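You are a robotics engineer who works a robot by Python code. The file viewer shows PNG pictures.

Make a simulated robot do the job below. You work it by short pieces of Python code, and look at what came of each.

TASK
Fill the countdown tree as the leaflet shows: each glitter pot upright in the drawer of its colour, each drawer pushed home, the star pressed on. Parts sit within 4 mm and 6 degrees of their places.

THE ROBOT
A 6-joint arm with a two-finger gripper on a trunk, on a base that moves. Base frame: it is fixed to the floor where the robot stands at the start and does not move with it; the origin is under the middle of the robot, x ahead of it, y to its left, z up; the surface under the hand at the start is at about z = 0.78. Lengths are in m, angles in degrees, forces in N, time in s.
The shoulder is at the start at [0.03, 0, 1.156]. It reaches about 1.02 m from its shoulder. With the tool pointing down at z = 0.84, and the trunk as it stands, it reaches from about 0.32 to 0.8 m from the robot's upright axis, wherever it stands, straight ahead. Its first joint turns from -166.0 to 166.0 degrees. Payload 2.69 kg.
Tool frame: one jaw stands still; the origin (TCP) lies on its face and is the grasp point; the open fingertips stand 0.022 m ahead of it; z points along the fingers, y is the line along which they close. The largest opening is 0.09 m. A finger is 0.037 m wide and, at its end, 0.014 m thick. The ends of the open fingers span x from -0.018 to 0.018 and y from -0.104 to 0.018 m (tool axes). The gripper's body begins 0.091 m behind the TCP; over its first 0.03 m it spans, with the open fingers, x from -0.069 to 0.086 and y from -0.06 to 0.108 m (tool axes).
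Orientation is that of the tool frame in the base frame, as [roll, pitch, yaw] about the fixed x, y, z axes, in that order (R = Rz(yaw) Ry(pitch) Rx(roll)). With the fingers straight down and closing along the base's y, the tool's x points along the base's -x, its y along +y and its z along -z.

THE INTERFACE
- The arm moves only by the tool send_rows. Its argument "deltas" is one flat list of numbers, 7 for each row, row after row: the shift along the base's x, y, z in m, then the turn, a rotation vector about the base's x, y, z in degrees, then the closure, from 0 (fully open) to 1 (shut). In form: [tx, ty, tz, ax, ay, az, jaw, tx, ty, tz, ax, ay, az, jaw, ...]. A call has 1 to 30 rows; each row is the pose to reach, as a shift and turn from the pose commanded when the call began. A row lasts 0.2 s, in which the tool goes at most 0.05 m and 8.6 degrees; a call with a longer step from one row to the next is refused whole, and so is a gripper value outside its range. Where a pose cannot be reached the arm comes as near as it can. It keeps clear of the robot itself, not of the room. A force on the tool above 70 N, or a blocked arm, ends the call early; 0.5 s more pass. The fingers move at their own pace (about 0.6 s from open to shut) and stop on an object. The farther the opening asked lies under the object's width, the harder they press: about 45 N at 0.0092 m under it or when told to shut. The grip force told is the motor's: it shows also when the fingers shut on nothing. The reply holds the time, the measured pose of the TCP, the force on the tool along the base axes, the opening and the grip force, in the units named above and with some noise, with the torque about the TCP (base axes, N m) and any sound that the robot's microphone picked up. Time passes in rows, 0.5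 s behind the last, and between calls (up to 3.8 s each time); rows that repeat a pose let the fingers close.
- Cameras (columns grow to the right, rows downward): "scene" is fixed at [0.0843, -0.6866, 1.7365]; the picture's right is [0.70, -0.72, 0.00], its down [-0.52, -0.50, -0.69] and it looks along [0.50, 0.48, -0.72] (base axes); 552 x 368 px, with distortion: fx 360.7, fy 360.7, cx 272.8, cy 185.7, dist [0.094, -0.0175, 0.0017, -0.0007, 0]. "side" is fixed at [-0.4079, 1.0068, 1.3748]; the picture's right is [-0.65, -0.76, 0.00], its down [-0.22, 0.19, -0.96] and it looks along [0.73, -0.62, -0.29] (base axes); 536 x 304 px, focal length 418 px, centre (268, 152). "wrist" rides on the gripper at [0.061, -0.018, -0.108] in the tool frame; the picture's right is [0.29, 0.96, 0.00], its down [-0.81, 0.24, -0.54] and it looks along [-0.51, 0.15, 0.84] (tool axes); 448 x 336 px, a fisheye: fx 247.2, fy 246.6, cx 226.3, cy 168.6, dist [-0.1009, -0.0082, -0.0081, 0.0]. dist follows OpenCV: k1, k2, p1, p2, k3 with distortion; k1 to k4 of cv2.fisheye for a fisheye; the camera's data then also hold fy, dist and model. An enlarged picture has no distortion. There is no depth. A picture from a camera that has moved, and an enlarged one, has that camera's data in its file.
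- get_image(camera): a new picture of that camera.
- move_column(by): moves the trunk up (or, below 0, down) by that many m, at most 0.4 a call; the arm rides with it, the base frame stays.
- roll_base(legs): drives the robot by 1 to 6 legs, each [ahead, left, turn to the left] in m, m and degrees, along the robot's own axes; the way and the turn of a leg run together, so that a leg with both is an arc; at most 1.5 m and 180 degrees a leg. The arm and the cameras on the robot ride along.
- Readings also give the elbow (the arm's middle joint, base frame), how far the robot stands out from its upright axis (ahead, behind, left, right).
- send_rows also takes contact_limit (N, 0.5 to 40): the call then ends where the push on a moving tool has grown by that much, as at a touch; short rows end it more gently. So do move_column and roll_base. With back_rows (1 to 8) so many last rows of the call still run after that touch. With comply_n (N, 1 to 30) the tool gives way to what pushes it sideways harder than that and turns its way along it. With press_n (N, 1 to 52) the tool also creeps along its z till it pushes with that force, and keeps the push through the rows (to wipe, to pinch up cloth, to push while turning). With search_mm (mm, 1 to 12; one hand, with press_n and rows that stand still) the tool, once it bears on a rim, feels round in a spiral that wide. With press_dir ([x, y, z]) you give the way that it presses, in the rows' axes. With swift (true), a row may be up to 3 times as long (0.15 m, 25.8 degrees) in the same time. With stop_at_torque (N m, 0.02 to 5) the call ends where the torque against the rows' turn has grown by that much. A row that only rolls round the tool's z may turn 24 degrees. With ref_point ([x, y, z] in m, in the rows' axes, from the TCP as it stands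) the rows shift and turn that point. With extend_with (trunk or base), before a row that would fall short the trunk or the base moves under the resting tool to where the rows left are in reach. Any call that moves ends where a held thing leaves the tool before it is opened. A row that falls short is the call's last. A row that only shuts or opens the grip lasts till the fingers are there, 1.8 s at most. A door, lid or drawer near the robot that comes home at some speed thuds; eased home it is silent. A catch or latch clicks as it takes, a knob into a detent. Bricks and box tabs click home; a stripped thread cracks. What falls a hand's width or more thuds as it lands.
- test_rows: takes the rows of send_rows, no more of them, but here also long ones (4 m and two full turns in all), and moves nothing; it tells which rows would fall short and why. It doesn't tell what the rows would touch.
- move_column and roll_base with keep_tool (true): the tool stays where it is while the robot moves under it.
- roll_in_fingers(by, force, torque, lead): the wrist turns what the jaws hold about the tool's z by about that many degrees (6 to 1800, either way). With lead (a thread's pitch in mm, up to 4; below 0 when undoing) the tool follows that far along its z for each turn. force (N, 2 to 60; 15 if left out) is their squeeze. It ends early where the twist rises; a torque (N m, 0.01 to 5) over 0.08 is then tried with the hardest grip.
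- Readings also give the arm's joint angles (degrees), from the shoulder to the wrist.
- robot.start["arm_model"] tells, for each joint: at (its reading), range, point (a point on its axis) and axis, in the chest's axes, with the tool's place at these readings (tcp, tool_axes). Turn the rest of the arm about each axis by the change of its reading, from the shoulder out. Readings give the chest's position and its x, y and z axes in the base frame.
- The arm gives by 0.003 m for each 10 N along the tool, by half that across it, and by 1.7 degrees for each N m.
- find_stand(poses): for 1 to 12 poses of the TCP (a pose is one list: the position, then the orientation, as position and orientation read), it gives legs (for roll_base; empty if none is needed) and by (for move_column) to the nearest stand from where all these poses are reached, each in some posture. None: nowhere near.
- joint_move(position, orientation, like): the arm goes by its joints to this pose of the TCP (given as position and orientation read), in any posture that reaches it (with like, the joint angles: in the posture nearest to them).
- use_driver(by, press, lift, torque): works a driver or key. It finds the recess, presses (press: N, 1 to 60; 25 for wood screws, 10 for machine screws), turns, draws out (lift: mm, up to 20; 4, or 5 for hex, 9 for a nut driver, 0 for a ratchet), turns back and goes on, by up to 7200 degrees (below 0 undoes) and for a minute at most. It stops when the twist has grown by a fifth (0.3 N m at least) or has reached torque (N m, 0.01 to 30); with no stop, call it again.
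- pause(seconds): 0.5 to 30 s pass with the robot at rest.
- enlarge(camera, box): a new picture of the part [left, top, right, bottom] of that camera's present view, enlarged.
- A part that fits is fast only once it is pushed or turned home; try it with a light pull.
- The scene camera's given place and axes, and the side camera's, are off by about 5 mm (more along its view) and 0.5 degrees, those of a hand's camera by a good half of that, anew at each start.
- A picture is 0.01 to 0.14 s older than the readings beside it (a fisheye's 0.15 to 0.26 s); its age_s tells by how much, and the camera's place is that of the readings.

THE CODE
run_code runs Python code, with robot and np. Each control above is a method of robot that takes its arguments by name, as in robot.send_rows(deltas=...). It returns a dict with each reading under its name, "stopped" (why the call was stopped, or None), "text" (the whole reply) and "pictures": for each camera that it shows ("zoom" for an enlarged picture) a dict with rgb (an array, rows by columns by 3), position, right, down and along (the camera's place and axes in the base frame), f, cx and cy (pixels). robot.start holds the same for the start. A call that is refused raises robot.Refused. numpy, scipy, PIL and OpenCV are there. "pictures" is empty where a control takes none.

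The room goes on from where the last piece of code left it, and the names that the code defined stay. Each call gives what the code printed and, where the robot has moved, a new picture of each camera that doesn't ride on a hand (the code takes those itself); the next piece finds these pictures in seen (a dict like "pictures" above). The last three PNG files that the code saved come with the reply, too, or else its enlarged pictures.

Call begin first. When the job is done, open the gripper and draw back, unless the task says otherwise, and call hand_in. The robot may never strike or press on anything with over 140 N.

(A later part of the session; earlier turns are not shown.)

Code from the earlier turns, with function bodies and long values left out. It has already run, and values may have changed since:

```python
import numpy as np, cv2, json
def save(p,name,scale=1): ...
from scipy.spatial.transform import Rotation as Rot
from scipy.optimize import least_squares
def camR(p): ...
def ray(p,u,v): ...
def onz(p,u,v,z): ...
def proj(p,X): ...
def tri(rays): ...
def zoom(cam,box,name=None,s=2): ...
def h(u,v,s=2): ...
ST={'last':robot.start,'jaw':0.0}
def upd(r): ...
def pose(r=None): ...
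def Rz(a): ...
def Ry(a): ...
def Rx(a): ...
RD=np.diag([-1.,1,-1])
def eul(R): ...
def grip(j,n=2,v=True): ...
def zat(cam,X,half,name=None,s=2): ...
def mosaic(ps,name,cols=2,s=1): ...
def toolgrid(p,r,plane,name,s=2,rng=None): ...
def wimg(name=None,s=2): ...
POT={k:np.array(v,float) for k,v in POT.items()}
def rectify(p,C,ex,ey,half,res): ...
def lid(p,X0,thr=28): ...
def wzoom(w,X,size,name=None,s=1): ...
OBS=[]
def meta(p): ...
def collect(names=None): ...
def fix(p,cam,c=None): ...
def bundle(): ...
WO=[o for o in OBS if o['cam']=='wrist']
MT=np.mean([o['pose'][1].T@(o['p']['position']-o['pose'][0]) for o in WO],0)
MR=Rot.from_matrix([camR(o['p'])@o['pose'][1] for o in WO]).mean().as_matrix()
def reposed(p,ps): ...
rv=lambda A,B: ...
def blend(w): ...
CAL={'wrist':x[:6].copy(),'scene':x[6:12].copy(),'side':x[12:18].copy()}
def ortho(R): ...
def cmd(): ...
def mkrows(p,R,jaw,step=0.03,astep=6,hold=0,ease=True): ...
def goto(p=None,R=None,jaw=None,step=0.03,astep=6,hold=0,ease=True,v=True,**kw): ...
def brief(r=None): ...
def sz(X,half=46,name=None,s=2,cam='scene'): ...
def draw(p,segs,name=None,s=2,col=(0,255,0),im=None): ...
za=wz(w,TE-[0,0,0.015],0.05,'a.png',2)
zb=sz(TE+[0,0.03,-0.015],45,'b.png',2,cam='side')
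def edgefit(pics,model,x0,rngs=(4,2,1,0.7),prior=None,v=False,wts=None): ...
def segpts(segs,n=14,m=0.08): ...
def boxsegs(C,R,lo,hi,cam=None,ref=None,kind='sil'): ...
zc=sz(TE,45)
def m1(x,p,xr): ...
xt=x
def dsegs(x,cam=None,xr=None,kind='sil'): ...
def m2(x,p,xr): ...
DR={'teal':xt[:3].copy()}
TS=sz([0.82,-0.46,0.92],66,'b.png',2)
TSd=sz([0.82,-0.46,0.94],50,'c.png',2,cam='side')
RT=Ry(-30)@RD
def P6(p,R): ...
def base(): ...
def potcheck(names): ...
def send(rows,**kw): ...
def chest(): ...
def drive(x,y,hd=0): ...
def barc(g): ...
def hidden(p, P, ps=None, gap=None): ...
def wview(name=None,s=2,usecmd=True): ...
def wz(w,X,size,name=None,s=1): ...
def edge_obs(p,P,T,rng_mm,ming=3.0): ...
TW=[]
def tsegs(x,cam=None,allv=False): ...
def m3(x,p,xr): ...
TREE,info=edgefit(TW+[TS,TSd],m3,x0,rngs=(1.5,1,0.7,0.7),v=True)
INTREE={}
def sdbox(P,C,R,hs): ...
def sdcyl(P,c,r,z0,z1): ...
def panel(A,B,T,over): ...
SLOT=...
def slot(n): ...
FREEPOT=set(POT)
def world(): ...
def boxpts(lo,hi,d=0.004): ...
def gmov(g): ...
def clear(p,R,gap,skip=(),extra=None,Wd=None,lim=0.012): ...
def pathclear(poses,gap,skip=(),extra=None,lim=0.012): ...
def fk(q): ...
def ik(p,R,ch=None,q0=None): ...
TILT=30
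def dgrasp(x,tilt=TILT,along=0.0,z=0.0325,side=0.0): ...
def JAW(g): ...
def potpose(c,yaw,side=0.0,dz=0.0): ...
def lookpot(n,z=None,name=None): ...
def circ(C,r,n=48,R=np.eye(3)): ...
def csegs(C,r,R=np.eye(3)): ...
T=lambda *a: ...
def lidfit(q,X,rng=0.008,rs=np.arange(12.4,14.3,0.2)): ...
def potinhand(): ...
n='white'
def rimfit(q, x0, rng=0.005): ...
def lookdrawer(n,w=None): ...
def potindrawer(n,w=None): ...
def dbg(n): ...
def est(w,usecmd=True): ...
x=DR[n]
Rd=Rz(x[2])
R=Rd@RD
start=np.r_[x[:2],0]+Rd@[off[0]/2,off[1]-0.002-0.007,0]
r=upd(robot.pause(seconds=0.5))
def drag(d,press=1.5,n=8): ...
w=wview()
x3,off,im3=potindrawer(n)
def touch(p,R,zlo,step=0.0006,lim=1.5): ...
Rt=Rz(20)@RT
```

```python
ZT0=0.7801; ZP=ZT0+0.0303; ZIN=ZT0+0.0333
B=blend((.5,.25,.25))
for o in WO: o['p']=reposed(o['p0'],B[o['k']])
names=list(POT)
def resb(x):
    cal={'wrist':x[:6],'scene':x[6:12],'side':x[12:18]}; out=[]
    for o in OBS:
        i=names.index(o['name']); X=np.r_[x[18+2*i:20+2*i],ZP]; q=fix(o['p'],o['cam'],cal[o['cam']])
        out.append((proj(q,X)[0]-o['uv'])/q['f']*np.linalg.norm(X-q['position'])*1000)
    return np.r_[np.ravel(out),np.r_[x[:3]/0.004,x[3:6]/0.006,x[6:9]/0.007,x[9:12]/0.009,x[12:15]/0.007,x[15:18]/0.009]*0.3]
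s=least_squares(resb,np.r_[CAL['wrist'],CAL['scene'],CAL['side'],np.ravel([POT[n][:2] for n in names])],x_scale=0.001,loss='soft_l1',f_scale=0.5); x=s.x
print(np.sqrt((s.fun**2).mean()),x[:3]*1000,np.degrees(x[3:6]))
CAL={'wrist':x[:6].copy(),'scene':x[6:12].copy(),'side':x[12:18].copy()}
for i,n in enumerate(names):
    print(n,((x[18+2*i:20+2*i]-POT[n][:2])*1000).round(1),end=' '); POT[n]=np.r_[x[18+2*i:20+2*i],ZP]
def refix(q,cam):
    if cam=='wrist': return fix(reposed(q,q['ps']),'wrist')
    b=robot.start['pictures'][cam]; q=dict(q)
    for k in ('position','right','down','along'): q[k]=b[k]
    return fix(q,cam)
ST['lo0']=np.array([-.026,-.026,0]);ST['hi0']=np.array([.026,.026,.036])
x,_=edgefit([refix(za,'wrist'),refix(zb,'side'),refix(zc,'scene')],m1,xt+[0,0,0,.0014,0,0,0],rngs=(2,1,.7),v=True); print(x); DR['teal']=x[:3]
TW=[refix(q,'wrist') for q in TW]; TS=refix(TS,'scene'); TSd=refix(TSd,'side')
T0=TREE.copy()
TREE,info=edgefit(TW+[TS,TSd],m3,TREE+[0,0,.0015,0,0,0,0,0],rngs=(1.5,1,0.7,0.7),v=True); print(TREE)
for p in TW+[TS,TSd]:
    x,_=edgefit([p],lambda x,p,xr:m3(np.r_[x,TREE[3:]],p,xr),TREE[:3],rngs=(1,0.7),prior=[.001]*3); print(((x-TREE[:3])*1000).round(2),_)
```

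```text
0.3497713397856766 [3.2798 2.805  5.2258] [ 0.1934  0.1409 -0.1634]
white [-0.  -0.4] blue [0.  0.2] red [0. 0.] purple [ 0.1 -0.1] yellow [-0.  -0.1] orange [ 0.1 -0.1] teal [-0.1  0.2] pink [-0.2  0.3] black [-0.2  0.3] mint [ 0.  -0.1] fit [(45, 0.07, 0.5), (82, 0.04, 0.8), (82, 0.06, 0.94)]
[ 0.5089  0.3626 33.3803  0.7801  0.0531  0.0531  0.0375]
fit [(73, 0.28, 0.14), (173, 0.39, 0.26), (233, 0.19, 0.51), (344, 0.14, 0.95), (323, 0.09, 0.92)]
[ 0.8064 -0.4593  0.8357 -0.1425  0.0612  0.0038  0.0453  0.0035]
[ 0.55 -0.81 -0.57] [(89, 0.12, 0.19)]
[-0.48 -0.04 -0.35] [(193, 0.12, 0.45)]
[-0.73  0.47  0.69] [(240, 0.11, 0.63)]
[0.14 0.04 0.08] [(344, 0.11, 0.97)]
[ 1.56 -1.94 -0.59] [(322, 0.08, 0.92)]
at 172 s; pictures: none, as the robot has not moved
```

```python
DD,DW,DH=0.0533,0.0533,0.0377
DRP=boxpts([-DD/2,-DW/2,0.001],[DD/2,DW/2,DH]); DRP=np.r_[DRP,boxpts([-DD/2-.016,-.007,.010],[-DD/2,.007,.024])]
def held(p,R,x): return (DRP@Rz(x[2]).T+np.r_[x[:2],ZT0]-p)@R
old=DR['purple'].copy()
for c in [(0.585,-0.41,30),(0.53,-0.405,10),(0.52,-0.41,20),(0.50,-0.41,20),(0.50,-0.42,25),(0.51,-0.40,30)]:
    DR['purple']=np.array(c,float); print(c)
    for n in ['purple','white','pink']:
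        p,R=dgrasp(DR[n],side=0.003); print('   ',n,{k:v for k,v in clear(p,R,0.063,skip=['d_'+n,'table'],extra=held(p,R,DR[n]),lim=0.015).items()},ik(p,R,q0=[20,30,0,110,40,30,-80]) if n=='purple' else '')
    for n in ['teal','pink']:
        for yw in (0,30,-30):
            p,R=potpose(POT[n],yw,0.003); print('    pot',n,yw,clear(p,R,0.045,skip=['p_'+n,'table']),end='')
    print()
DR['purple']=old
```

```text
(0.585, -0.41, 30)
    purple {'mov:p_teal': 9.9} (array([  25.,   23.,    0.,  124.,   61.,   28., -109.]), 0.0)
    white {} 
    pink {'fix:p_red': 9.8} 
    pot teal 0 {'fix:d_purple': 10.0}    pot teal 30 {'fix:d_purple': 10.5}    pot teal -30 {'fix:d_purple': 6.9}    pot pink 0 {'mov:star': 9.1}    pot pink 30 {'mov:star': 8.4, 'mov:files': 11.4}    pot pink -30 {'fix:files': 10.3}
(0.53, -0.405, 10)
    purple {'mov:p_teal': 10.1} (array([  21.,   16.,    0.,  138.,   89.,   15., -117.]), 0.0)
    white {} 
    pink {'fix:p_red': 9.8} 
    pot teal 0 {}    pot teal 30 {}    pot teal -30 {}    pot pink 0 {'mov:star': 9.1}    pot pink 30 {'mov:star': 8.4, 'mov:files': 11.4}    pot pink -30 {'fix:files': 10.3}
(0.52, -0.41, 20)
    purple {'mov:p_teal': 7.2} (array([  26.,   16.,    0.,  137.,   77.,   22., -118.]), 0.0)
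    white {} 
    pink {'fix:p_red': 9.8} 
    pot teal 0 {}    pot teal 30 {}    pot teal -30 {}    pot pink 0 {'mov:star': 9.1}    pot pink 30 {'mov:star': 8.4, 'mov:files': 11.4}    pot pink -30 {'fix:files': 10.3}
(0.5, -0.41, 20)
    purple {} (array([  28.,   15.,    0.,  140.,   79.,   22., -122.]), 0.0)
    white {} 
    pink {'fix:p_red': 9.8} 
    pot teal 0 {}    pot teal 30 {}    pot teal -30 {}    pot pink 0 {'mov:star': 9.1}    pot pink 30 {'mov:star': 8.4, 'mov:files': 11.4}    pot pink -30 {'fix:files': 10.3}
(0.5, -0.42, 25)
    purple {'mov:p_teal': 14.9} (array([  31.,   16.,    0.,  138.,   72.,   26., -122.]), 0.0)
    white {} 
    pink {'fix:p_red': 9.8} 
    pot teal 0 {'fix:d_purple': 11.2}    pot teal 30 {}    pot teal -30 {}    pot pink 0 {'mov:star': 9.1}    pot pink 30 {'mov:star': 8.4, 'mov:files': 11.4}    pot pink -30 {'fix:files': 10.3}
(0.51, -0.4, 30)
    purple {} (array([  29.,   17.,    0.,  136.,   69.,   27., -122.]), 0.0)
    white {} 
    pink {'fix:p_red': 9.8} 
    pot teal 0 {}    pot teal 30 {}    pot teal -30 {}    pot pink 0 {'mov:star': 9.1}    pot pink 30 {'mov:star': 8.4, 'mov:files': 11.4}    pot pink -30 {'fix:files': 10.3}
at 172 s; pictures: none, as the robot has not moved
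```

```python
def safe(poses,gap,skip=(),extra=None,lim=0.012,minmm=2.5):
    c=pathclear([cmd()]+list(poses),gap,skip,extra,lim); bad={k:v for k,v in c.items() if v<minmm}
    if bad: raise RuntimeError('too close %s'%c)
    return c
def via(poses,gap=None,skip=(),extra=None,minmm=2.5,**kw):
    g=max(gap or 0,ST['last']['finger_gap']); c=safe(poses,g,skip,extra,minmm=minmm)
    if c: print('clear',c)
    for i,(p,R) in enumerate(poses):
        last=i==len(poses)-1
        r=goto(p,R,jaw=None if gap is None else JAW(gap),hold=2 if last else 0,v=False,**kw)
        if r['stopped']: raise RuntimeError('stopped')
    print('at',r['position'],r['orientation'],'q',r['joint angles'],'gap',r['finger_gap'])
    return r
def brief(r=None):
    r=r or ST['last']
    extra=[l for l in r['text'].split('\n') if not l.startswith(('clock','position','orientation','force:','moment','finger_gap','grasp_force','joint angles','elbow','trunk travel','robot x','stands out','chest','joints allow','stopped'))]
    print('t',r['clock'],'p',r['position'],'o',r['orientation'],'F',r['force'],'gap',r['finger_gap'],'g',r['grasp_force'],'|',(r['stopped'] or '')[:70],*extra)
n='purple'; p,R=dgrasp(DR[n],side=0.003)
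via([([0.50,-0.39,0.91],RD),(p+[0,0,0.085],R)],gap=0.064)
x1,im1,q=lookdrawer(n); DR[n]=x1
p,R=dgrasp(DR[n],side=0.003)
via([(p+[0,0,0.04],R)],step=0.015)
x2,im2,q=lookdrawer(n)
mosaic([im1,im2],'a.png',2,1.5)
```

```text
at [0.5628, -0.3727, 0.8969] [-179.7, 30.1, -131.5] q [24.1, 18.2, 0.0, 114.5, 42.1, 45.4, -102.2] gap 0.0635
drawer purple [ 0.6037 -0.3718 47.5135] d [ 0.3  0.2 -0.9] [(81, 0.09, 0.8)]
clear {'fix:d_purple': 8.8}
at [0.5646, -0.3717, 0.8531] [-179.9, 29.9, -132.5] q [23.9, 22.2, 0.0, 116.8, 47.0, 40.4, -107.7] gap 0.0635
drawer purple [ 0.6032 -0.3722 47.9867] d [-0.5 -0.4  0.5] [(82, 0.1, 0.95)]
at 177 s; pictures: scene, side, a.png
```

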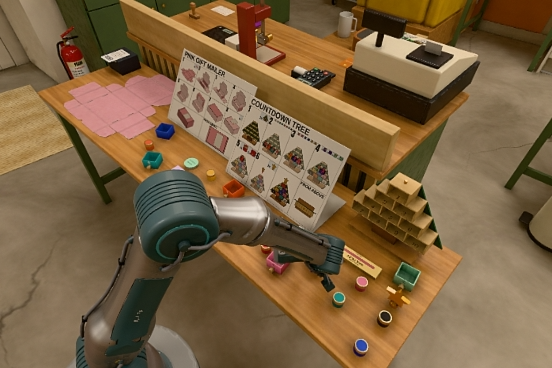

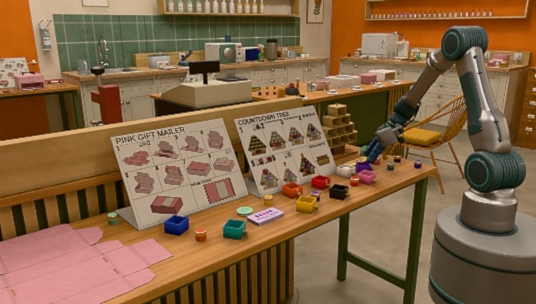

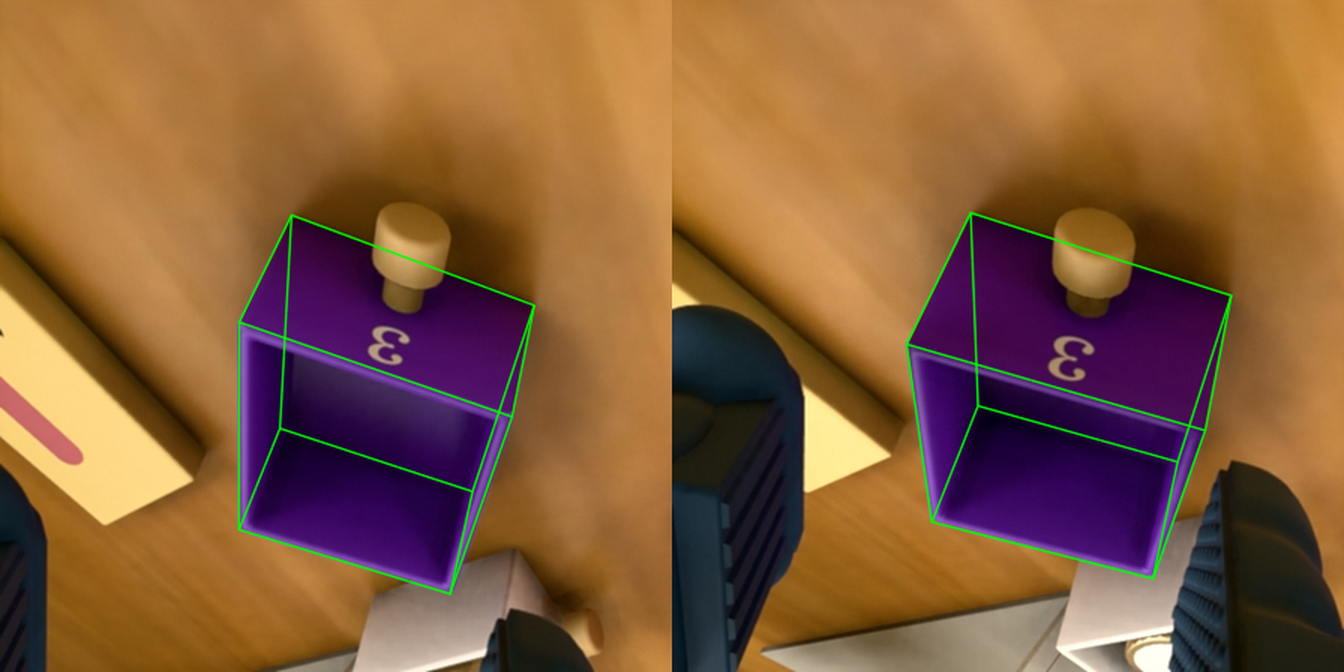

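```python
def RTof(x): return Rz(x[5])@Ry(x[4])@Rx(x[3])
def hsegs(x,cam=None,xr=None,kind='sil'):
    ST['lo0']=np.array([-DD/2,-DW/2,0]);ST['hi0']=np.array([DD/2,DW/2,DH])
    return boxsegs(np.array(x[:3]),RTof(x),ST['lo0'],ST['hi0'],cam,None if xr is None else (np.array(xr[:3]),RTof(xr)),kind)
def m6(x,p,xr): return segpts(hsegs(x,p['position'],xr,'sil')+[s for s in hsegs(x)[:] if False],n=20,m=0.05)
def inhand(G,w=None,size=0.05):
    # G: drawer pose in the tool frame (position, rotation); refine it in the wrist picture
    w=w or wview(); P_,R_=w['ps']; C=P_+R_@G[0]; Rd=R_@G[1]; q=wz(w,C+[0,0,.02],size)
    x0=np.r_[C,eul(Rd)]; x,info=edgefit([q],m6,x0,rngs=(2.5,1.2,0.7),prior=[.002]*3+[2]*3)
    print('in hand: shift',(Rz(-x[5])@(x[:3]-x0[:3])*1000).round(1),'rpy',x[3:].round(1),'bottom',x[:3].round(4),info)
    return (R_.T@(x[:3]-P_),R_.T@RTof(x)),draw(q,hsegs(x),s=1),x
def gripdrawer(n,tilt=TILT,along=0.0,width=0.048):
    x=DR[n]; p,R=dgrasp(x,tilt,along,side=0.003)
    r=goto(p,R,step=0.004,hold=1,contact_limit=4,v=False)
    if r['stopped']: raise RuntimeError('touch on the way down')
    p,R=dgrasp(x,tilt,along,side=0.0003); goto(p,R,step=0.002,hold=1,v=False)
    grip(JAW(0.057),v=False); grip(JAW(width),n=3)
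    return (R.T@(np.r_[x[:2],ZT0]-p),R.T@Rz(x[2]))
DR[n]=(x1+2*x2)/3
G=gripdrawer(n)
G1,im1,_=inhand(G)
goto(cmd()[0]+[0,0,0.02],step=0.006,hold=2)
G2,im2,_=inhand(G)
mosaic([im1,im2],'a.png',2,1.7); sz(np.r_[DR[n][:2],0.82],45,'b.png',cam='side');
```

```text
t 183.4 p [0.5656, -0.3737, 0.8127] o [179.8, 30.1, -132.2] F [0.0, 0.2, 1.1] gap 0.0537 g 26.8 |  mean force: [0.02, 0.0, 0.28]
in hand: shift [-1.9 -0.   1.3] rpy [-1.9  2.3 45.9] bottom [ 0.6018 -0.3726  0.781 ] [(72, 0.09, 0.53)]
t 185.1 p [0.5641, -0.3722, 0.8318] o [179.8, 29.9, -132.2] F [0.7, 0.4, 0.2] gap 0.0537 g 26.0 |  mean force: [-0.21, 0.12, -0.55]
in hand: shift [-2.6  0.3  1.5] rpy [-1.   3.3 46.2] bottom [ 0.6005 -0.3725  0.8012] [(66, 0.13, 0.53)]
at 185 s; pictures: scene, side, a.png, b.png
```

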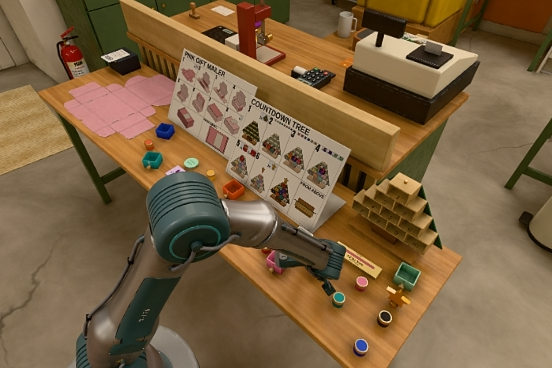

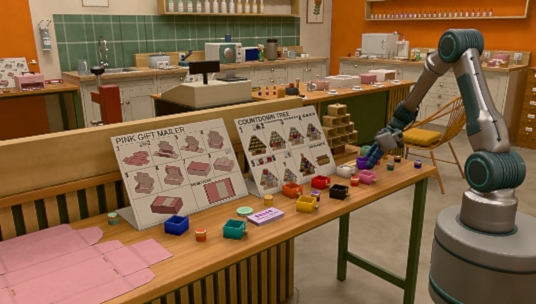

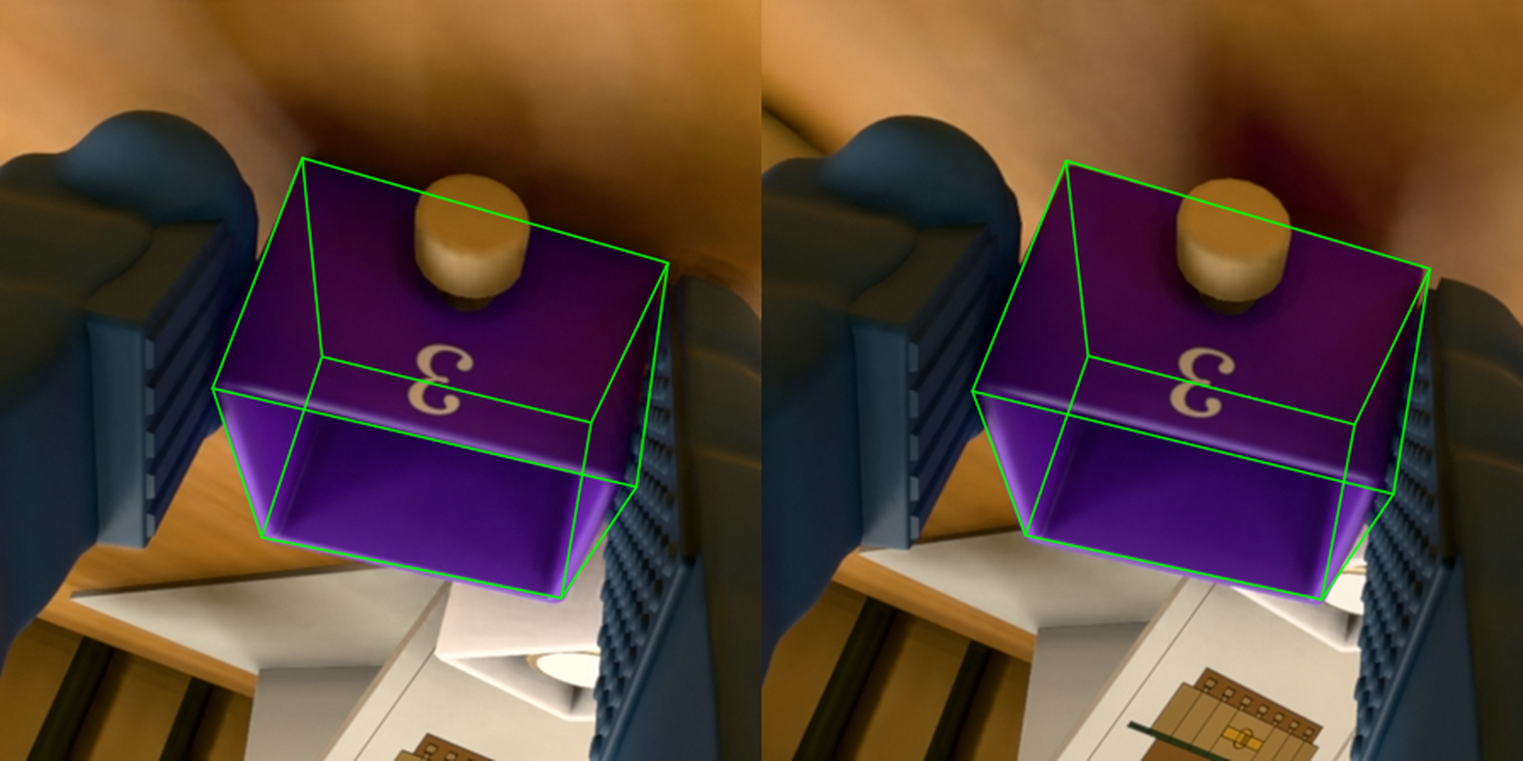

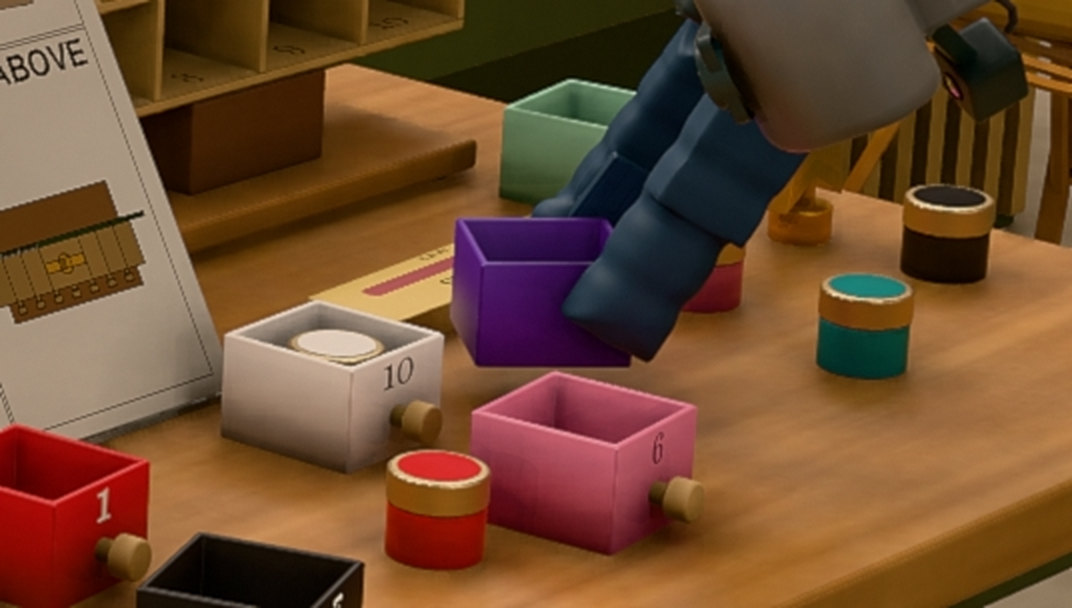

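```python
def m6v(x,p,xr): return segpts(hsegs(x,p['position'],xr,'sil' if 'ps' in p else 'vis'),n=20,m=0.05)
def tohand(C,Rd,G): 
    R=Rd@G[1].T; return np.array(C)-R@G[0],R
def fitheld(G,cams=('wrist','side','scene'),s=1.5):
    w=wview(); P_,R_=w['ps']; C=P_+R_@G[0]; Rd=R_@G[1]; pics=[]
    for c in cams: pics.append(wz(w,C+[0,0,.02],0.05) if c=='wrist' else sz(C+[0,0,.02],45 if c=='side' else 46,cam=c))
    x0=np.r_[C,eul(Rd)]; ims=[]
    for p in pics:
        if 'ps' in p: p['gap']=0.2; p['ps0']=p['ps']
        x,info=edgefit([p],m6v,x0,rngs=(2.5,1.2,0.7),prior=[.0015]*3+[2]*3)
        print('  shift',(Rz(-x[5])@(x[:3]-x0[:3])*1000).round(1),'rpy',x[3:].round(1),info); ims.append(draw(p,hsegs(x),s=s))
    return ims
tgt=np.array([0.52,-0.40,25.0]); ex=DRP@G[1].T+G[0]
p,R=tohand(np.r_[tgt[:2],ZT0+0.02],Rz(tgt[2]),G)
via([(p,R)],skip=['d_purple'],extra=ex,step=0.015,astep=4)
ims=fitheld(G); mosaic(ims,'a.png',2)
```

```text
at [0.4857, -0.3865, 0.8327] [179.7, 29.8, -154.9] q [27.4, 14.0, 0.0, 135.1, 64.8, 25.9, -110.8] gap 0.0537
code20:2: RuntimeWarning: invalid value encountered in sqrt
  y=-(g+0.009); return y,-0.082+np.sqrt(0.0896**2-(y+0.05)**2)
  shift [-0.   0.4  0.9] rpy [ 0.1  0.  25.3] [(81, 0.04, 0.63)]
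  shift [-2.6 17.7  5.5] rpy [ 2.4 -0.1 26.2] [(101, 0.09, 0.5)]
  shift [ 0.1 -0.2  1.5] rpy [ 1.5 -3.3 26.2] [(119, 0.2, 0.43)]
at 187 s; pictures: scene, side, a.png
```

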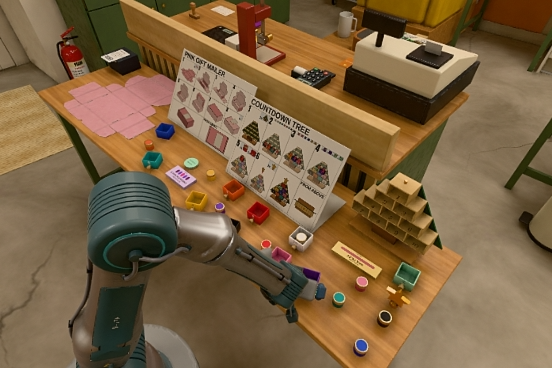

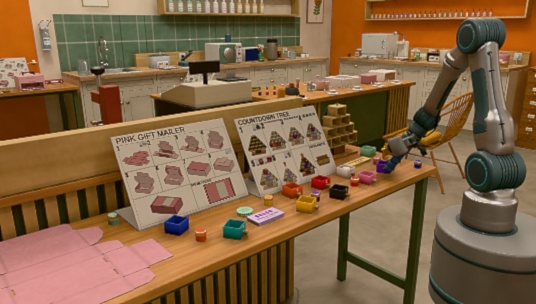

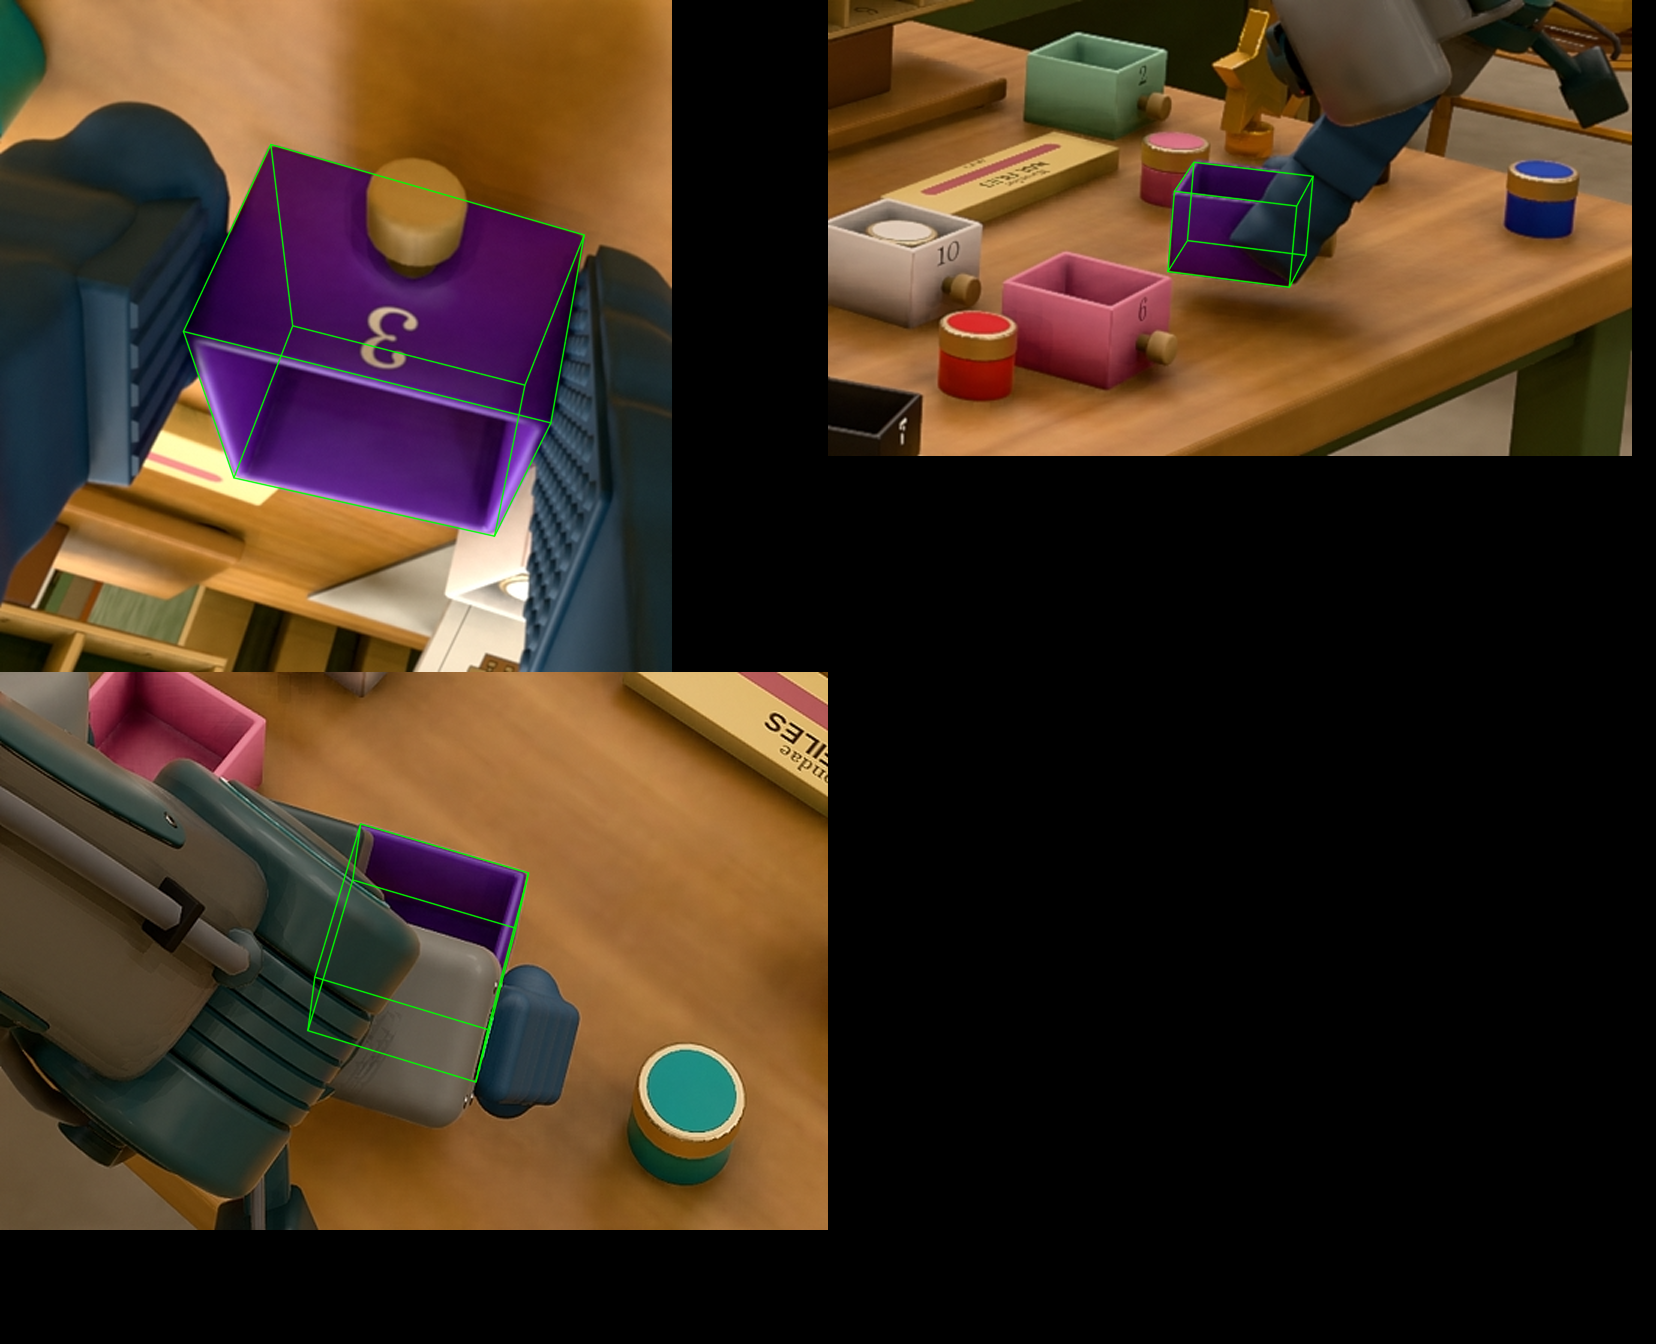

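```python
def barc(g):
    y=-(min(g,0.1)+0.009); return y,-0.082+np.sqrt(0.0896**2-(y+0.05)**2)
def hidden(p,P,ps=None,gap=None):
    ps=ps or p.get('ps')
    if ps is None or p.get('nomask'): return np.zeros(len(P),bool)
    gap=p.get('gap',0.09) if gap is None else gap
    c=ps[1].T@(p['position']-ps[0]); Q=(P-ps[0])@ps[1]; D=Q-c; L=np.linalg.norm(D,axis=1)[:,None]; D=D/L
    def hit(c,D,lo,hi):
        t0=(np.array(lo)-c)/(D+1e-12);t1=(np.array(hi)-c)/(D+1e-12)
        a=np.minimum(t0,t1).max(1); b=np.maximum(t0,t1).min(1); return (a<b)&(b>0)&(a<L[:,0]-0.001)
    m=hit(c,D,[-.021,-.001,-.1],[.021,.022,.024])
    if p.get('held'): return m
    y,z=barc(gap); a=np.arctan2(y+0.05,z+0.082); Rf=Rot.from_euler('x',-a).as_matrix(); o=np.array([0,-0.05,-0.082])
    return m|hit(Rf.T@(c-o),D@Rf,[-.024,-.02,-.015],[.024,.010,.1])
def inhand(G,w=None,size=0.05):
    w=w or wview(); P_,R_=w['ps']; C=P_+R_@G[0]; Rd=R_@G[1]; q=wz(w,C+[0,0,.02],size); q['held']=True
    x0=np.r_[C,eul(Rd)]; x,info=edgefit([q],m6,x0,rngs=(2.5,1.2,0.7),prior=[.0015]*3+[1.5]*3)
    print('in hand: shift',(Rz(-x[5])@(x[:3]-x0[:3])*1000).round(1),'rpy',x[3:].round(1),'bottom',x[:3].round(4),info)
    return (R_.T@(x[:3]-P_),R_.T@RTof(x)),draw(q,hsegs(x),s=1),x
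def setdown(n,tgt,G):
    p,R=tohand(np.r_[tgt[:2],ZT0],Rz(tgt[2]),G)
    goto(p+[0,0,0.004],R,step=0.006,hold=1,v=False)
    r=goto(p+[0,0,-0.003],R,step=0.0006,ease=False,contact_limit=2)
    grip(JAW(0.064),n=2); DR[n]=np.array(tgt,float)
    p,R=cmd(); s=R[:,1]*0.003
    goto(p+s,R,step=0.003,v=False); goto(p+s+[0,0,0.05],R,step=0.012,hold=2,v=False)
setdown('purple',tgt,G)
x1,im1,q=lookdrawer('purple'); DR['purple']=x1
n='white'; p,R=dgrasp(DR[n],side=0.003)
print(ik(p,R),ik(p+[0,0,.04],R),ik(p,R,ch=[-0.08,-0.27,0.956]),ik(p,R,ch=[-0.05,-0.2,0.956]))
save({'rgb':im1},'a.png',1.5)
```

```text
t 191.6 p [0.4845, -0.386, 0.8124] o [179.9, 29.8, -154.8] F [0.0, -0.1, 0.5] gap 0.0537 g 26.6 | stopped in row 11: the force on the tool changed by as much as was ask
t 192.3 p [0.4846, -0.3858, 0.8121] o [179.7, 29.8, -155.5] F [-0.2, -0.1, 0.3] gap 0.0636 g 0.0 |  mean force: [-0.01, -0.06, 0.2]
drawer purple [ 0.5191 -0.3991 25.4136] d [-0.9  0.9  0.4] [(82, 0.08, 0.94)]
(array([ -1.,  23.,   0., 126.,  32.,   2., -34.]), 0.0) (array([ -1.,  18.,   0., 124.,   9.,   8., -11.]), 0.0) (array([  -1.,   33.,    0.,  106.,  187.,  -11., -190.]), 0.0) (array([  7.,  30.,   0., 111.,  31.,  10., -40.]), 0.0)
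at 195 s; pictures: scene, side, a.png
```

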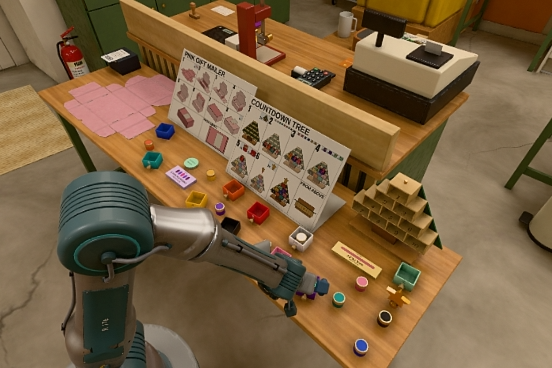

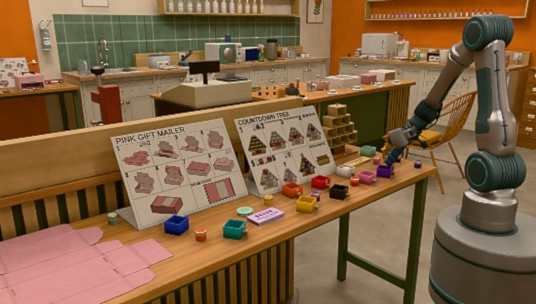

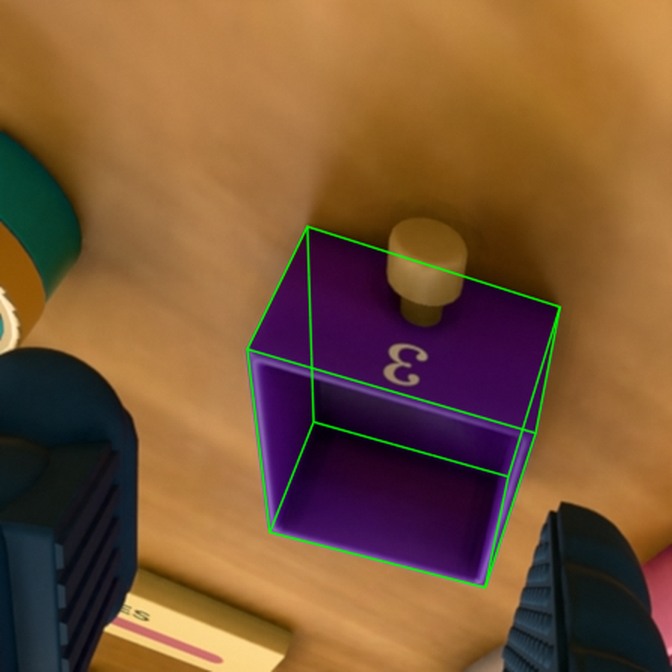

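```python
L1,L2,L3=0.4075,0.3765,0.238
def posture(p,R,ch):
    S=np.array(ch)+[0.0275,-0.0015,0]; Wc=np.array(p)-R[:,2]*L3; d=Wc-S; D=np.linalg.norm(d)
    if D>L1+L2-1e-3: return 0,0,0
    el=180-np.degrees(np.arccos((L1**2+L2**2-D*D)/(2*L1*L2))); a=np.arccos((L1**2+D*D-L2**2)/(2*L1*D)); hd=np.r_[d[:2]/np.linalg.norm(d[:2]),0]
    e=np.arctan2(d[2],np.linalg.norm(d[:2]))+a; E=S+L1*(hd*np.cos(e)+np.array([0,0,np.sin(e)])); f=(Wc-E)/L2
    dn=np.cross(np.cross([0,0,1.],hd),f)
    return el,np.degrees(np.arccos(np.clip(f@R[:,2],-1,1))),np.degrees(np.arctan2(R[:,2]@np.cross([0,0,1.],hd),R[:,2]@dn))
def dense(poses,n=5):
    out=[]
    for (p0,R0),(p1,R1) in zip(poses[:-1],poses[1:]):
        rv_=Rot.from_matrix(R1@R0.T).as_rotvec()
        for t in np.linspace(0,1,n): out.append((np.array(p0)+(np.array(p1)-p0)*t,Rot.from_rotvec(rv_*t).as_matrix()@R0))
    return out
def score(ps,ch):
    q=np.array([posture(p,R,ch) for p,R in ps]); return min((q[:,0].min()-35)/1.2,(140-q[:,0].max()),q[:,1].min(),(125-np.abs(q[:,2]).max())/2),q
def stand(poses,z=None,top=1):
    ps=dense(poses) if len(poses)>1 else poses; c=chest()[0]; z=c[2] if z is None else z; out=[]
    for bx in np.arange(-0.24,0.101,0.04):
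        for by in np.arange(-0.56,0.5,0.04):
            s,q=score(ps,[bx,by,z]); out.append((min(s,25)-3*np.hypot(bx-c[0],by-c[1]),round(bx,2),round(by,2),round(s,1),q[:,0].min().round(),q[:,0].max().round(),q[:,1].min().round()))
    out.sort(reverse=True); print('here',round(score(ps,[c[0],c[1],z])[0],1),'best',[[float(v) for v in o[1:]] for o in out[:top]]); return out[0][1:3]
print(posture(*pose(),chest()[0]),ST['last']['joint angles'])
def slotpose(n,depth,tilt=TILT,lift=0.002):
    # hand pose with the drawer's back `depth` inside the slot (nominal grasp)
    Rt=Rz(TREE[3]); return slot(n)+Rt@[depth-DD,DW/2,0.0325+lift],Rt@Ry(-tilt)@RD
for n in ['white','teal','orange','black','pink','yellow','purple','red']:
    p,R=dgrasp(DR[n]); a=slotpose(n,-0.03); b=slotpose(n,0.025)
    print(n,end=' '); stand([(p,R),(p+[0,0,.1],R),(a[0]+[0,0,.04],a[1]),a,b],z=0.936)
```

```text
(np.float64(122.74306034785056), np.float64(31.450804677114338), np.float64(48.061159961742625)) [26.9, 9.8, 0.0, 134.5, 56.7, 27.9, -100.8]
white here 11.1 best [[0.04, -0.56, 25.9, 78.0, 99.0, 26.0]]
teal here 19.4 best [[0.04, -0.24, 27.1, 68.0, 104.0, 27.0]]
orange here 30.6 best [[0.04, -0.28, 30.1, 75.0, 98.0, 30.0]]
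black here 6.3 best [[0.04, -0.52, 26.1, 72.0, 101.0, 26.0]]
pink here 6.3 best [[0.04, -0.56, 22.5, 74.0, 115.0, 22.0]]
yellow here 15.6 best [[0.04, -0.4, 26.1, 75.0, 98.0, 26.0]]
purple here 16.3 best [[0.08, -0.16, 20.2, 62.0, 120.0, 39.0]]
red here 14.7 best [[0.04, -0.44, 26.6, 67.0, 97.0, 27.0]]
at 195 s; pictures: none, as the robot has not moved
```

```python
def score(ps,ch):
    q=np.array([posture(p,R,ch) for p,R in ps]); return min((q[:,0].min()-30)/1.2,(134-q[:,0].max()),q[:,1].min(),(125-np.abs(q[:,2]).max())/2),q
via([([0.55,-0.33,0.97],Rz(10)@RT)])
r=upd(robot.move_column(by=-0.02)); ST['cmd']=pose(); ST['n']=1; print(r['chest position'],r['trunk travel left (down, up)'])
def drivekeep(x,y):
    c,A=chest(); h0=np.degrees(np.arctan2(A[0][1],A[0][0])); d=Rz(-h0)[:2,:2]@(np.array([x,y])-c[:2])
    r=upd(robot.roll_base(legs=[[float(d[0]),float(d[1]),float(-h0)]],keep_tool=True))
    if r['stopped']: print('STOP',r['stopped'])
    r=upd(robot.pause(seconds=0.5)); ST['cmd']=pose(); ST['n']=1
    print('chest',chest()[0],'tcp',r['position'],r['orientation'],r['joint angles']); return r
drive(0.02,-0.50)
n='white'; p,R=dgrasp(DR[n],side=0.003)
via([([0.62,-0.30,0.95],R),(p+[0,0,0.085],R)],gap=0.064)
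x1,im1,q=lookdrawer(n); DR[n]=x1
p,R=dgrasp(DR[n],side=0.003)
via([(p+[0,0,0.04],R)],step=0.015)
x2,im2,q=lookdrawer(n)
mosaic([im1,im2],'a.png',2,1.5)
```

```text
at [0.5507, -0.3301, 0.9692] [-179.7, 30.3, -170.1] q [12.2, 2.2, 0.0, 123.2, 23.4, 27.9, -40.1] gap 0.0636
[0.0266, -0.2702, 0.9362] [-0.005, 0.535]
chest [ 0.0185 -0.5027  0.9373] tcp [0.5422, -0.5634, 0.9489] [-180.0, 30.3, -170.5]
at [0.5944, -0.2575, 0.8983] [-179.7, 30.0, -176.2] q [-29.3, 19.1, 0.0, 109.4, -29.1, 27.0, 48.7] gap 0.0636
drawer white [ 0.6225 -0.2829  3.5841] d [-1.5  1.7 -0.2] [(81, 0.11, 0.95)]
clear {'fix:d_white': 8.8}
at [0.5925, -0.2564, 0.8525] [-179.7, 30.0, -176.2] q [-29.4, 22.8, 0.0, 112.0, -36.8, 21.7, 57.2] gap 0.0636
drawer white [ 0.6233 -0.283   3.505 ] d [ 0.8 -0.1 -0.1] [(80, 0.14, 0.93)]
at 208 s; pictures: scene, side, a.png
```

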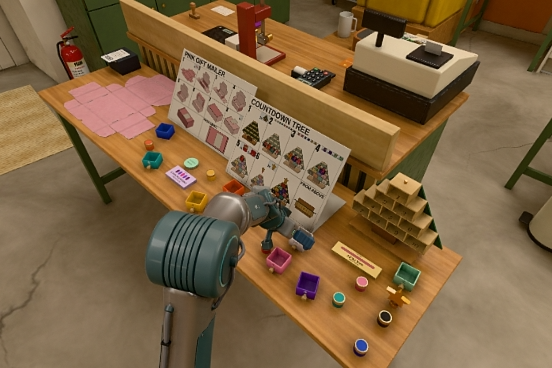

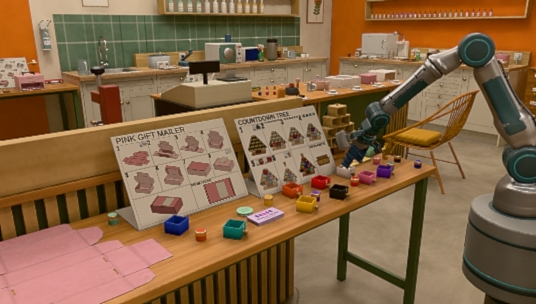

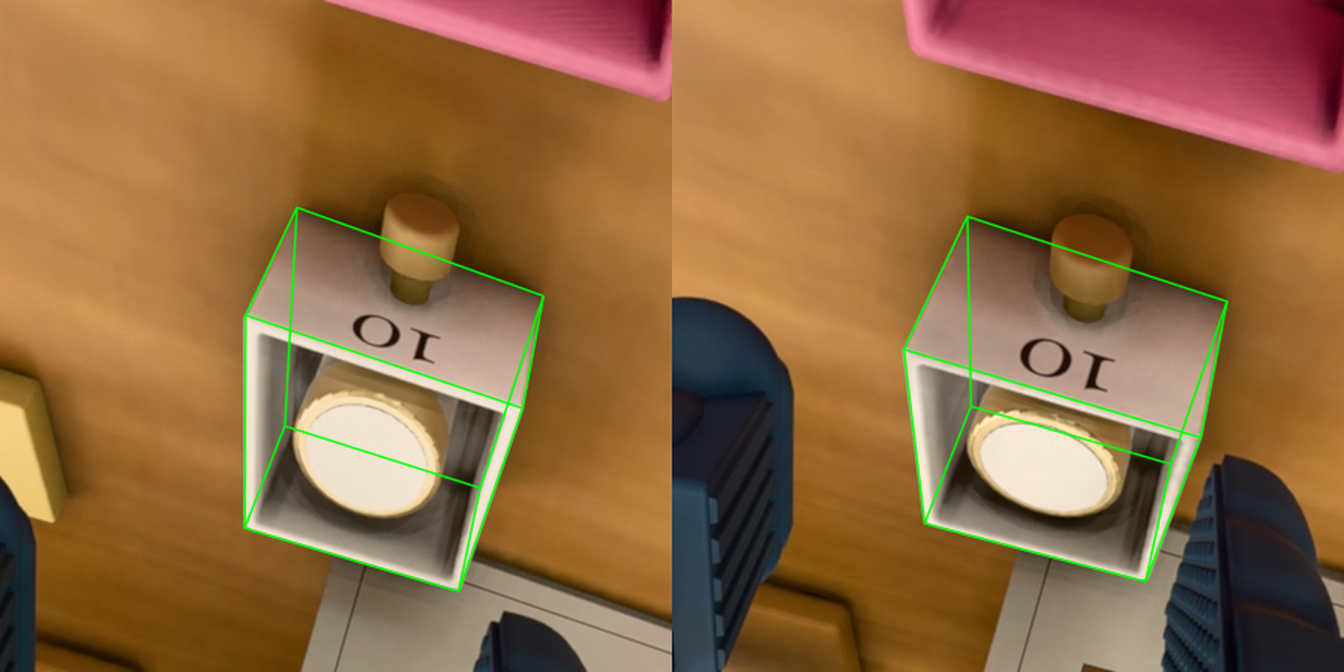

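```python
_hid=hidden
def hidden(p,P,ps=None,gap=None):
    m=_hid(p,P,ps,gap)
    for (C,R,lo,hi) in p.get('occ',[]):
        c=R.T@(p['position']-C); D=(P-C)@R-c; L=np.linalg.norm(D,axis=1); D=D/L[:,None]
        t0=(np.array(lo)-c)/(D+1e-12);t1=(np.array(hi)-c)/(D+1e-12); a=np.minimum(t0,t1).max(1); b=np.maximum(t0,t1).min(1); m=m|((a<b)&(b>0)&(a<L-0.001))
    return m
def treeseen(w,n,xd=None,size=0.075):
    s=slot(n); q=wz(w,s+[0,0,0.035],size); q['occ']=[]
    if xd is not None: q['occ'].append((xd[:3],RTof(xd),[-DD/2-.002,-DW/2-.002,-.002],[DD/2+.002,DW/2+.002,DH+.002]))
    for k in INTREE: q['occ'].append((slot(k),np.eye(3),[-.018,-.009,.008],[0,.009,.026]))
    x,info=edgefit([q],lambda x,p,xr:m3(np.r_[x,TREE[4:]],p,xr),TREE[:4],rngs=(2.5,1.5,0.8,0.6),prior=[.002]*3+[0.3])
    T=np.r_[x,TREE[4:]]; row,i=SLOT[n]; s2=T[:3]+Rz(T[3])@np.array([0,((3-row)/2-i)*T[4],row*T[6]+T[7]])
    print('slot seen at',((s2-s)*1000).round(1),'yaw',T[3].round(2),info)
    return s2,T,draw(q,tsegs(T),s=1)
def relcheck(n,G):
    w=wview(); G2,im1,xd=inhand(G,w); s2,T,im2=treeseen(w,n,xd); Rd=RTof(xd)
    back=xd[:3]+Rd@[DD/2,0,0]; front=xd[:3]-Rd@[DD/2,0,0]
    print('back-bottom rel. slot',((back-s2)*1000).round(1),'front-bottom',((front-s2)*1000).round(1))
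    return G2,s2,xd,[im1,im2]
DR[n]=(x1+2*x2)/3
G=gripdrawer(n); ex=DRP@G[1].T+G[0]
goto(cmd()[0]+[0,0,0.015],step=0.005,hold=1,v=False)
G1,im1,_=inhand(G)
p,R=cmd(); a=slotpose(n,-0.03); b=slotpose(n,-0.012)
via([(p+[0,0,0.09],R),(a[0]+[0,0,0.04],a[1]),b],skip=['d_'+n],extra=ex,step=0.02,astep=4)
G2,s2,xd,ims=relcheck(n,G); mosaic(ims,'a.png',2,1.7)
sz(slot(n)+[-0.02,0,0.02],45,'b.png',cam='side'); sz(slot(n)+[-0.02,0,0.02],46,'c.png');
```

```text
t 213.7 p [0.5959, -0.2598, 0.8127] o [179.9, 29.8, -176.6] F [0.7, 0.2, 0.6] gap 0.0536 g 26.9 |  mean force: [0.08, -0.1, -0.17]
in hand: shift [0.7 0.5 0.6] rpy [-0.1 -0.4  4. ] bottom [ 0.6231 -0.2844  0.7954] [(84, 0.03, 0.68)]
clear {'held:tree': 12.0}
at [0.7395, -0.5254, 0.8731] [179.9, 30.2, 179.7] q [2.1, 30.9, 0.0, 94.4, 2.7, 24.4, -4.2] gap 0.0536
in hand: shift [0.5 0.6 0.7] rpy [-0.1 -0.6  0.3] bottom [ 0.7672 -0.5512  0.8413] [(82, 0.02, 0.68)]
slot seen at [-4.   1.5  0.3] yaw -0.09 [(32, 0.11, 0.07)]
back-bottom rel. slot [-8.4 -1.5  2.2] front-bottom [-61.7  -1.8   1.6]
at 223 s; pictures: scene, side, a.png, b.png, c.png
```

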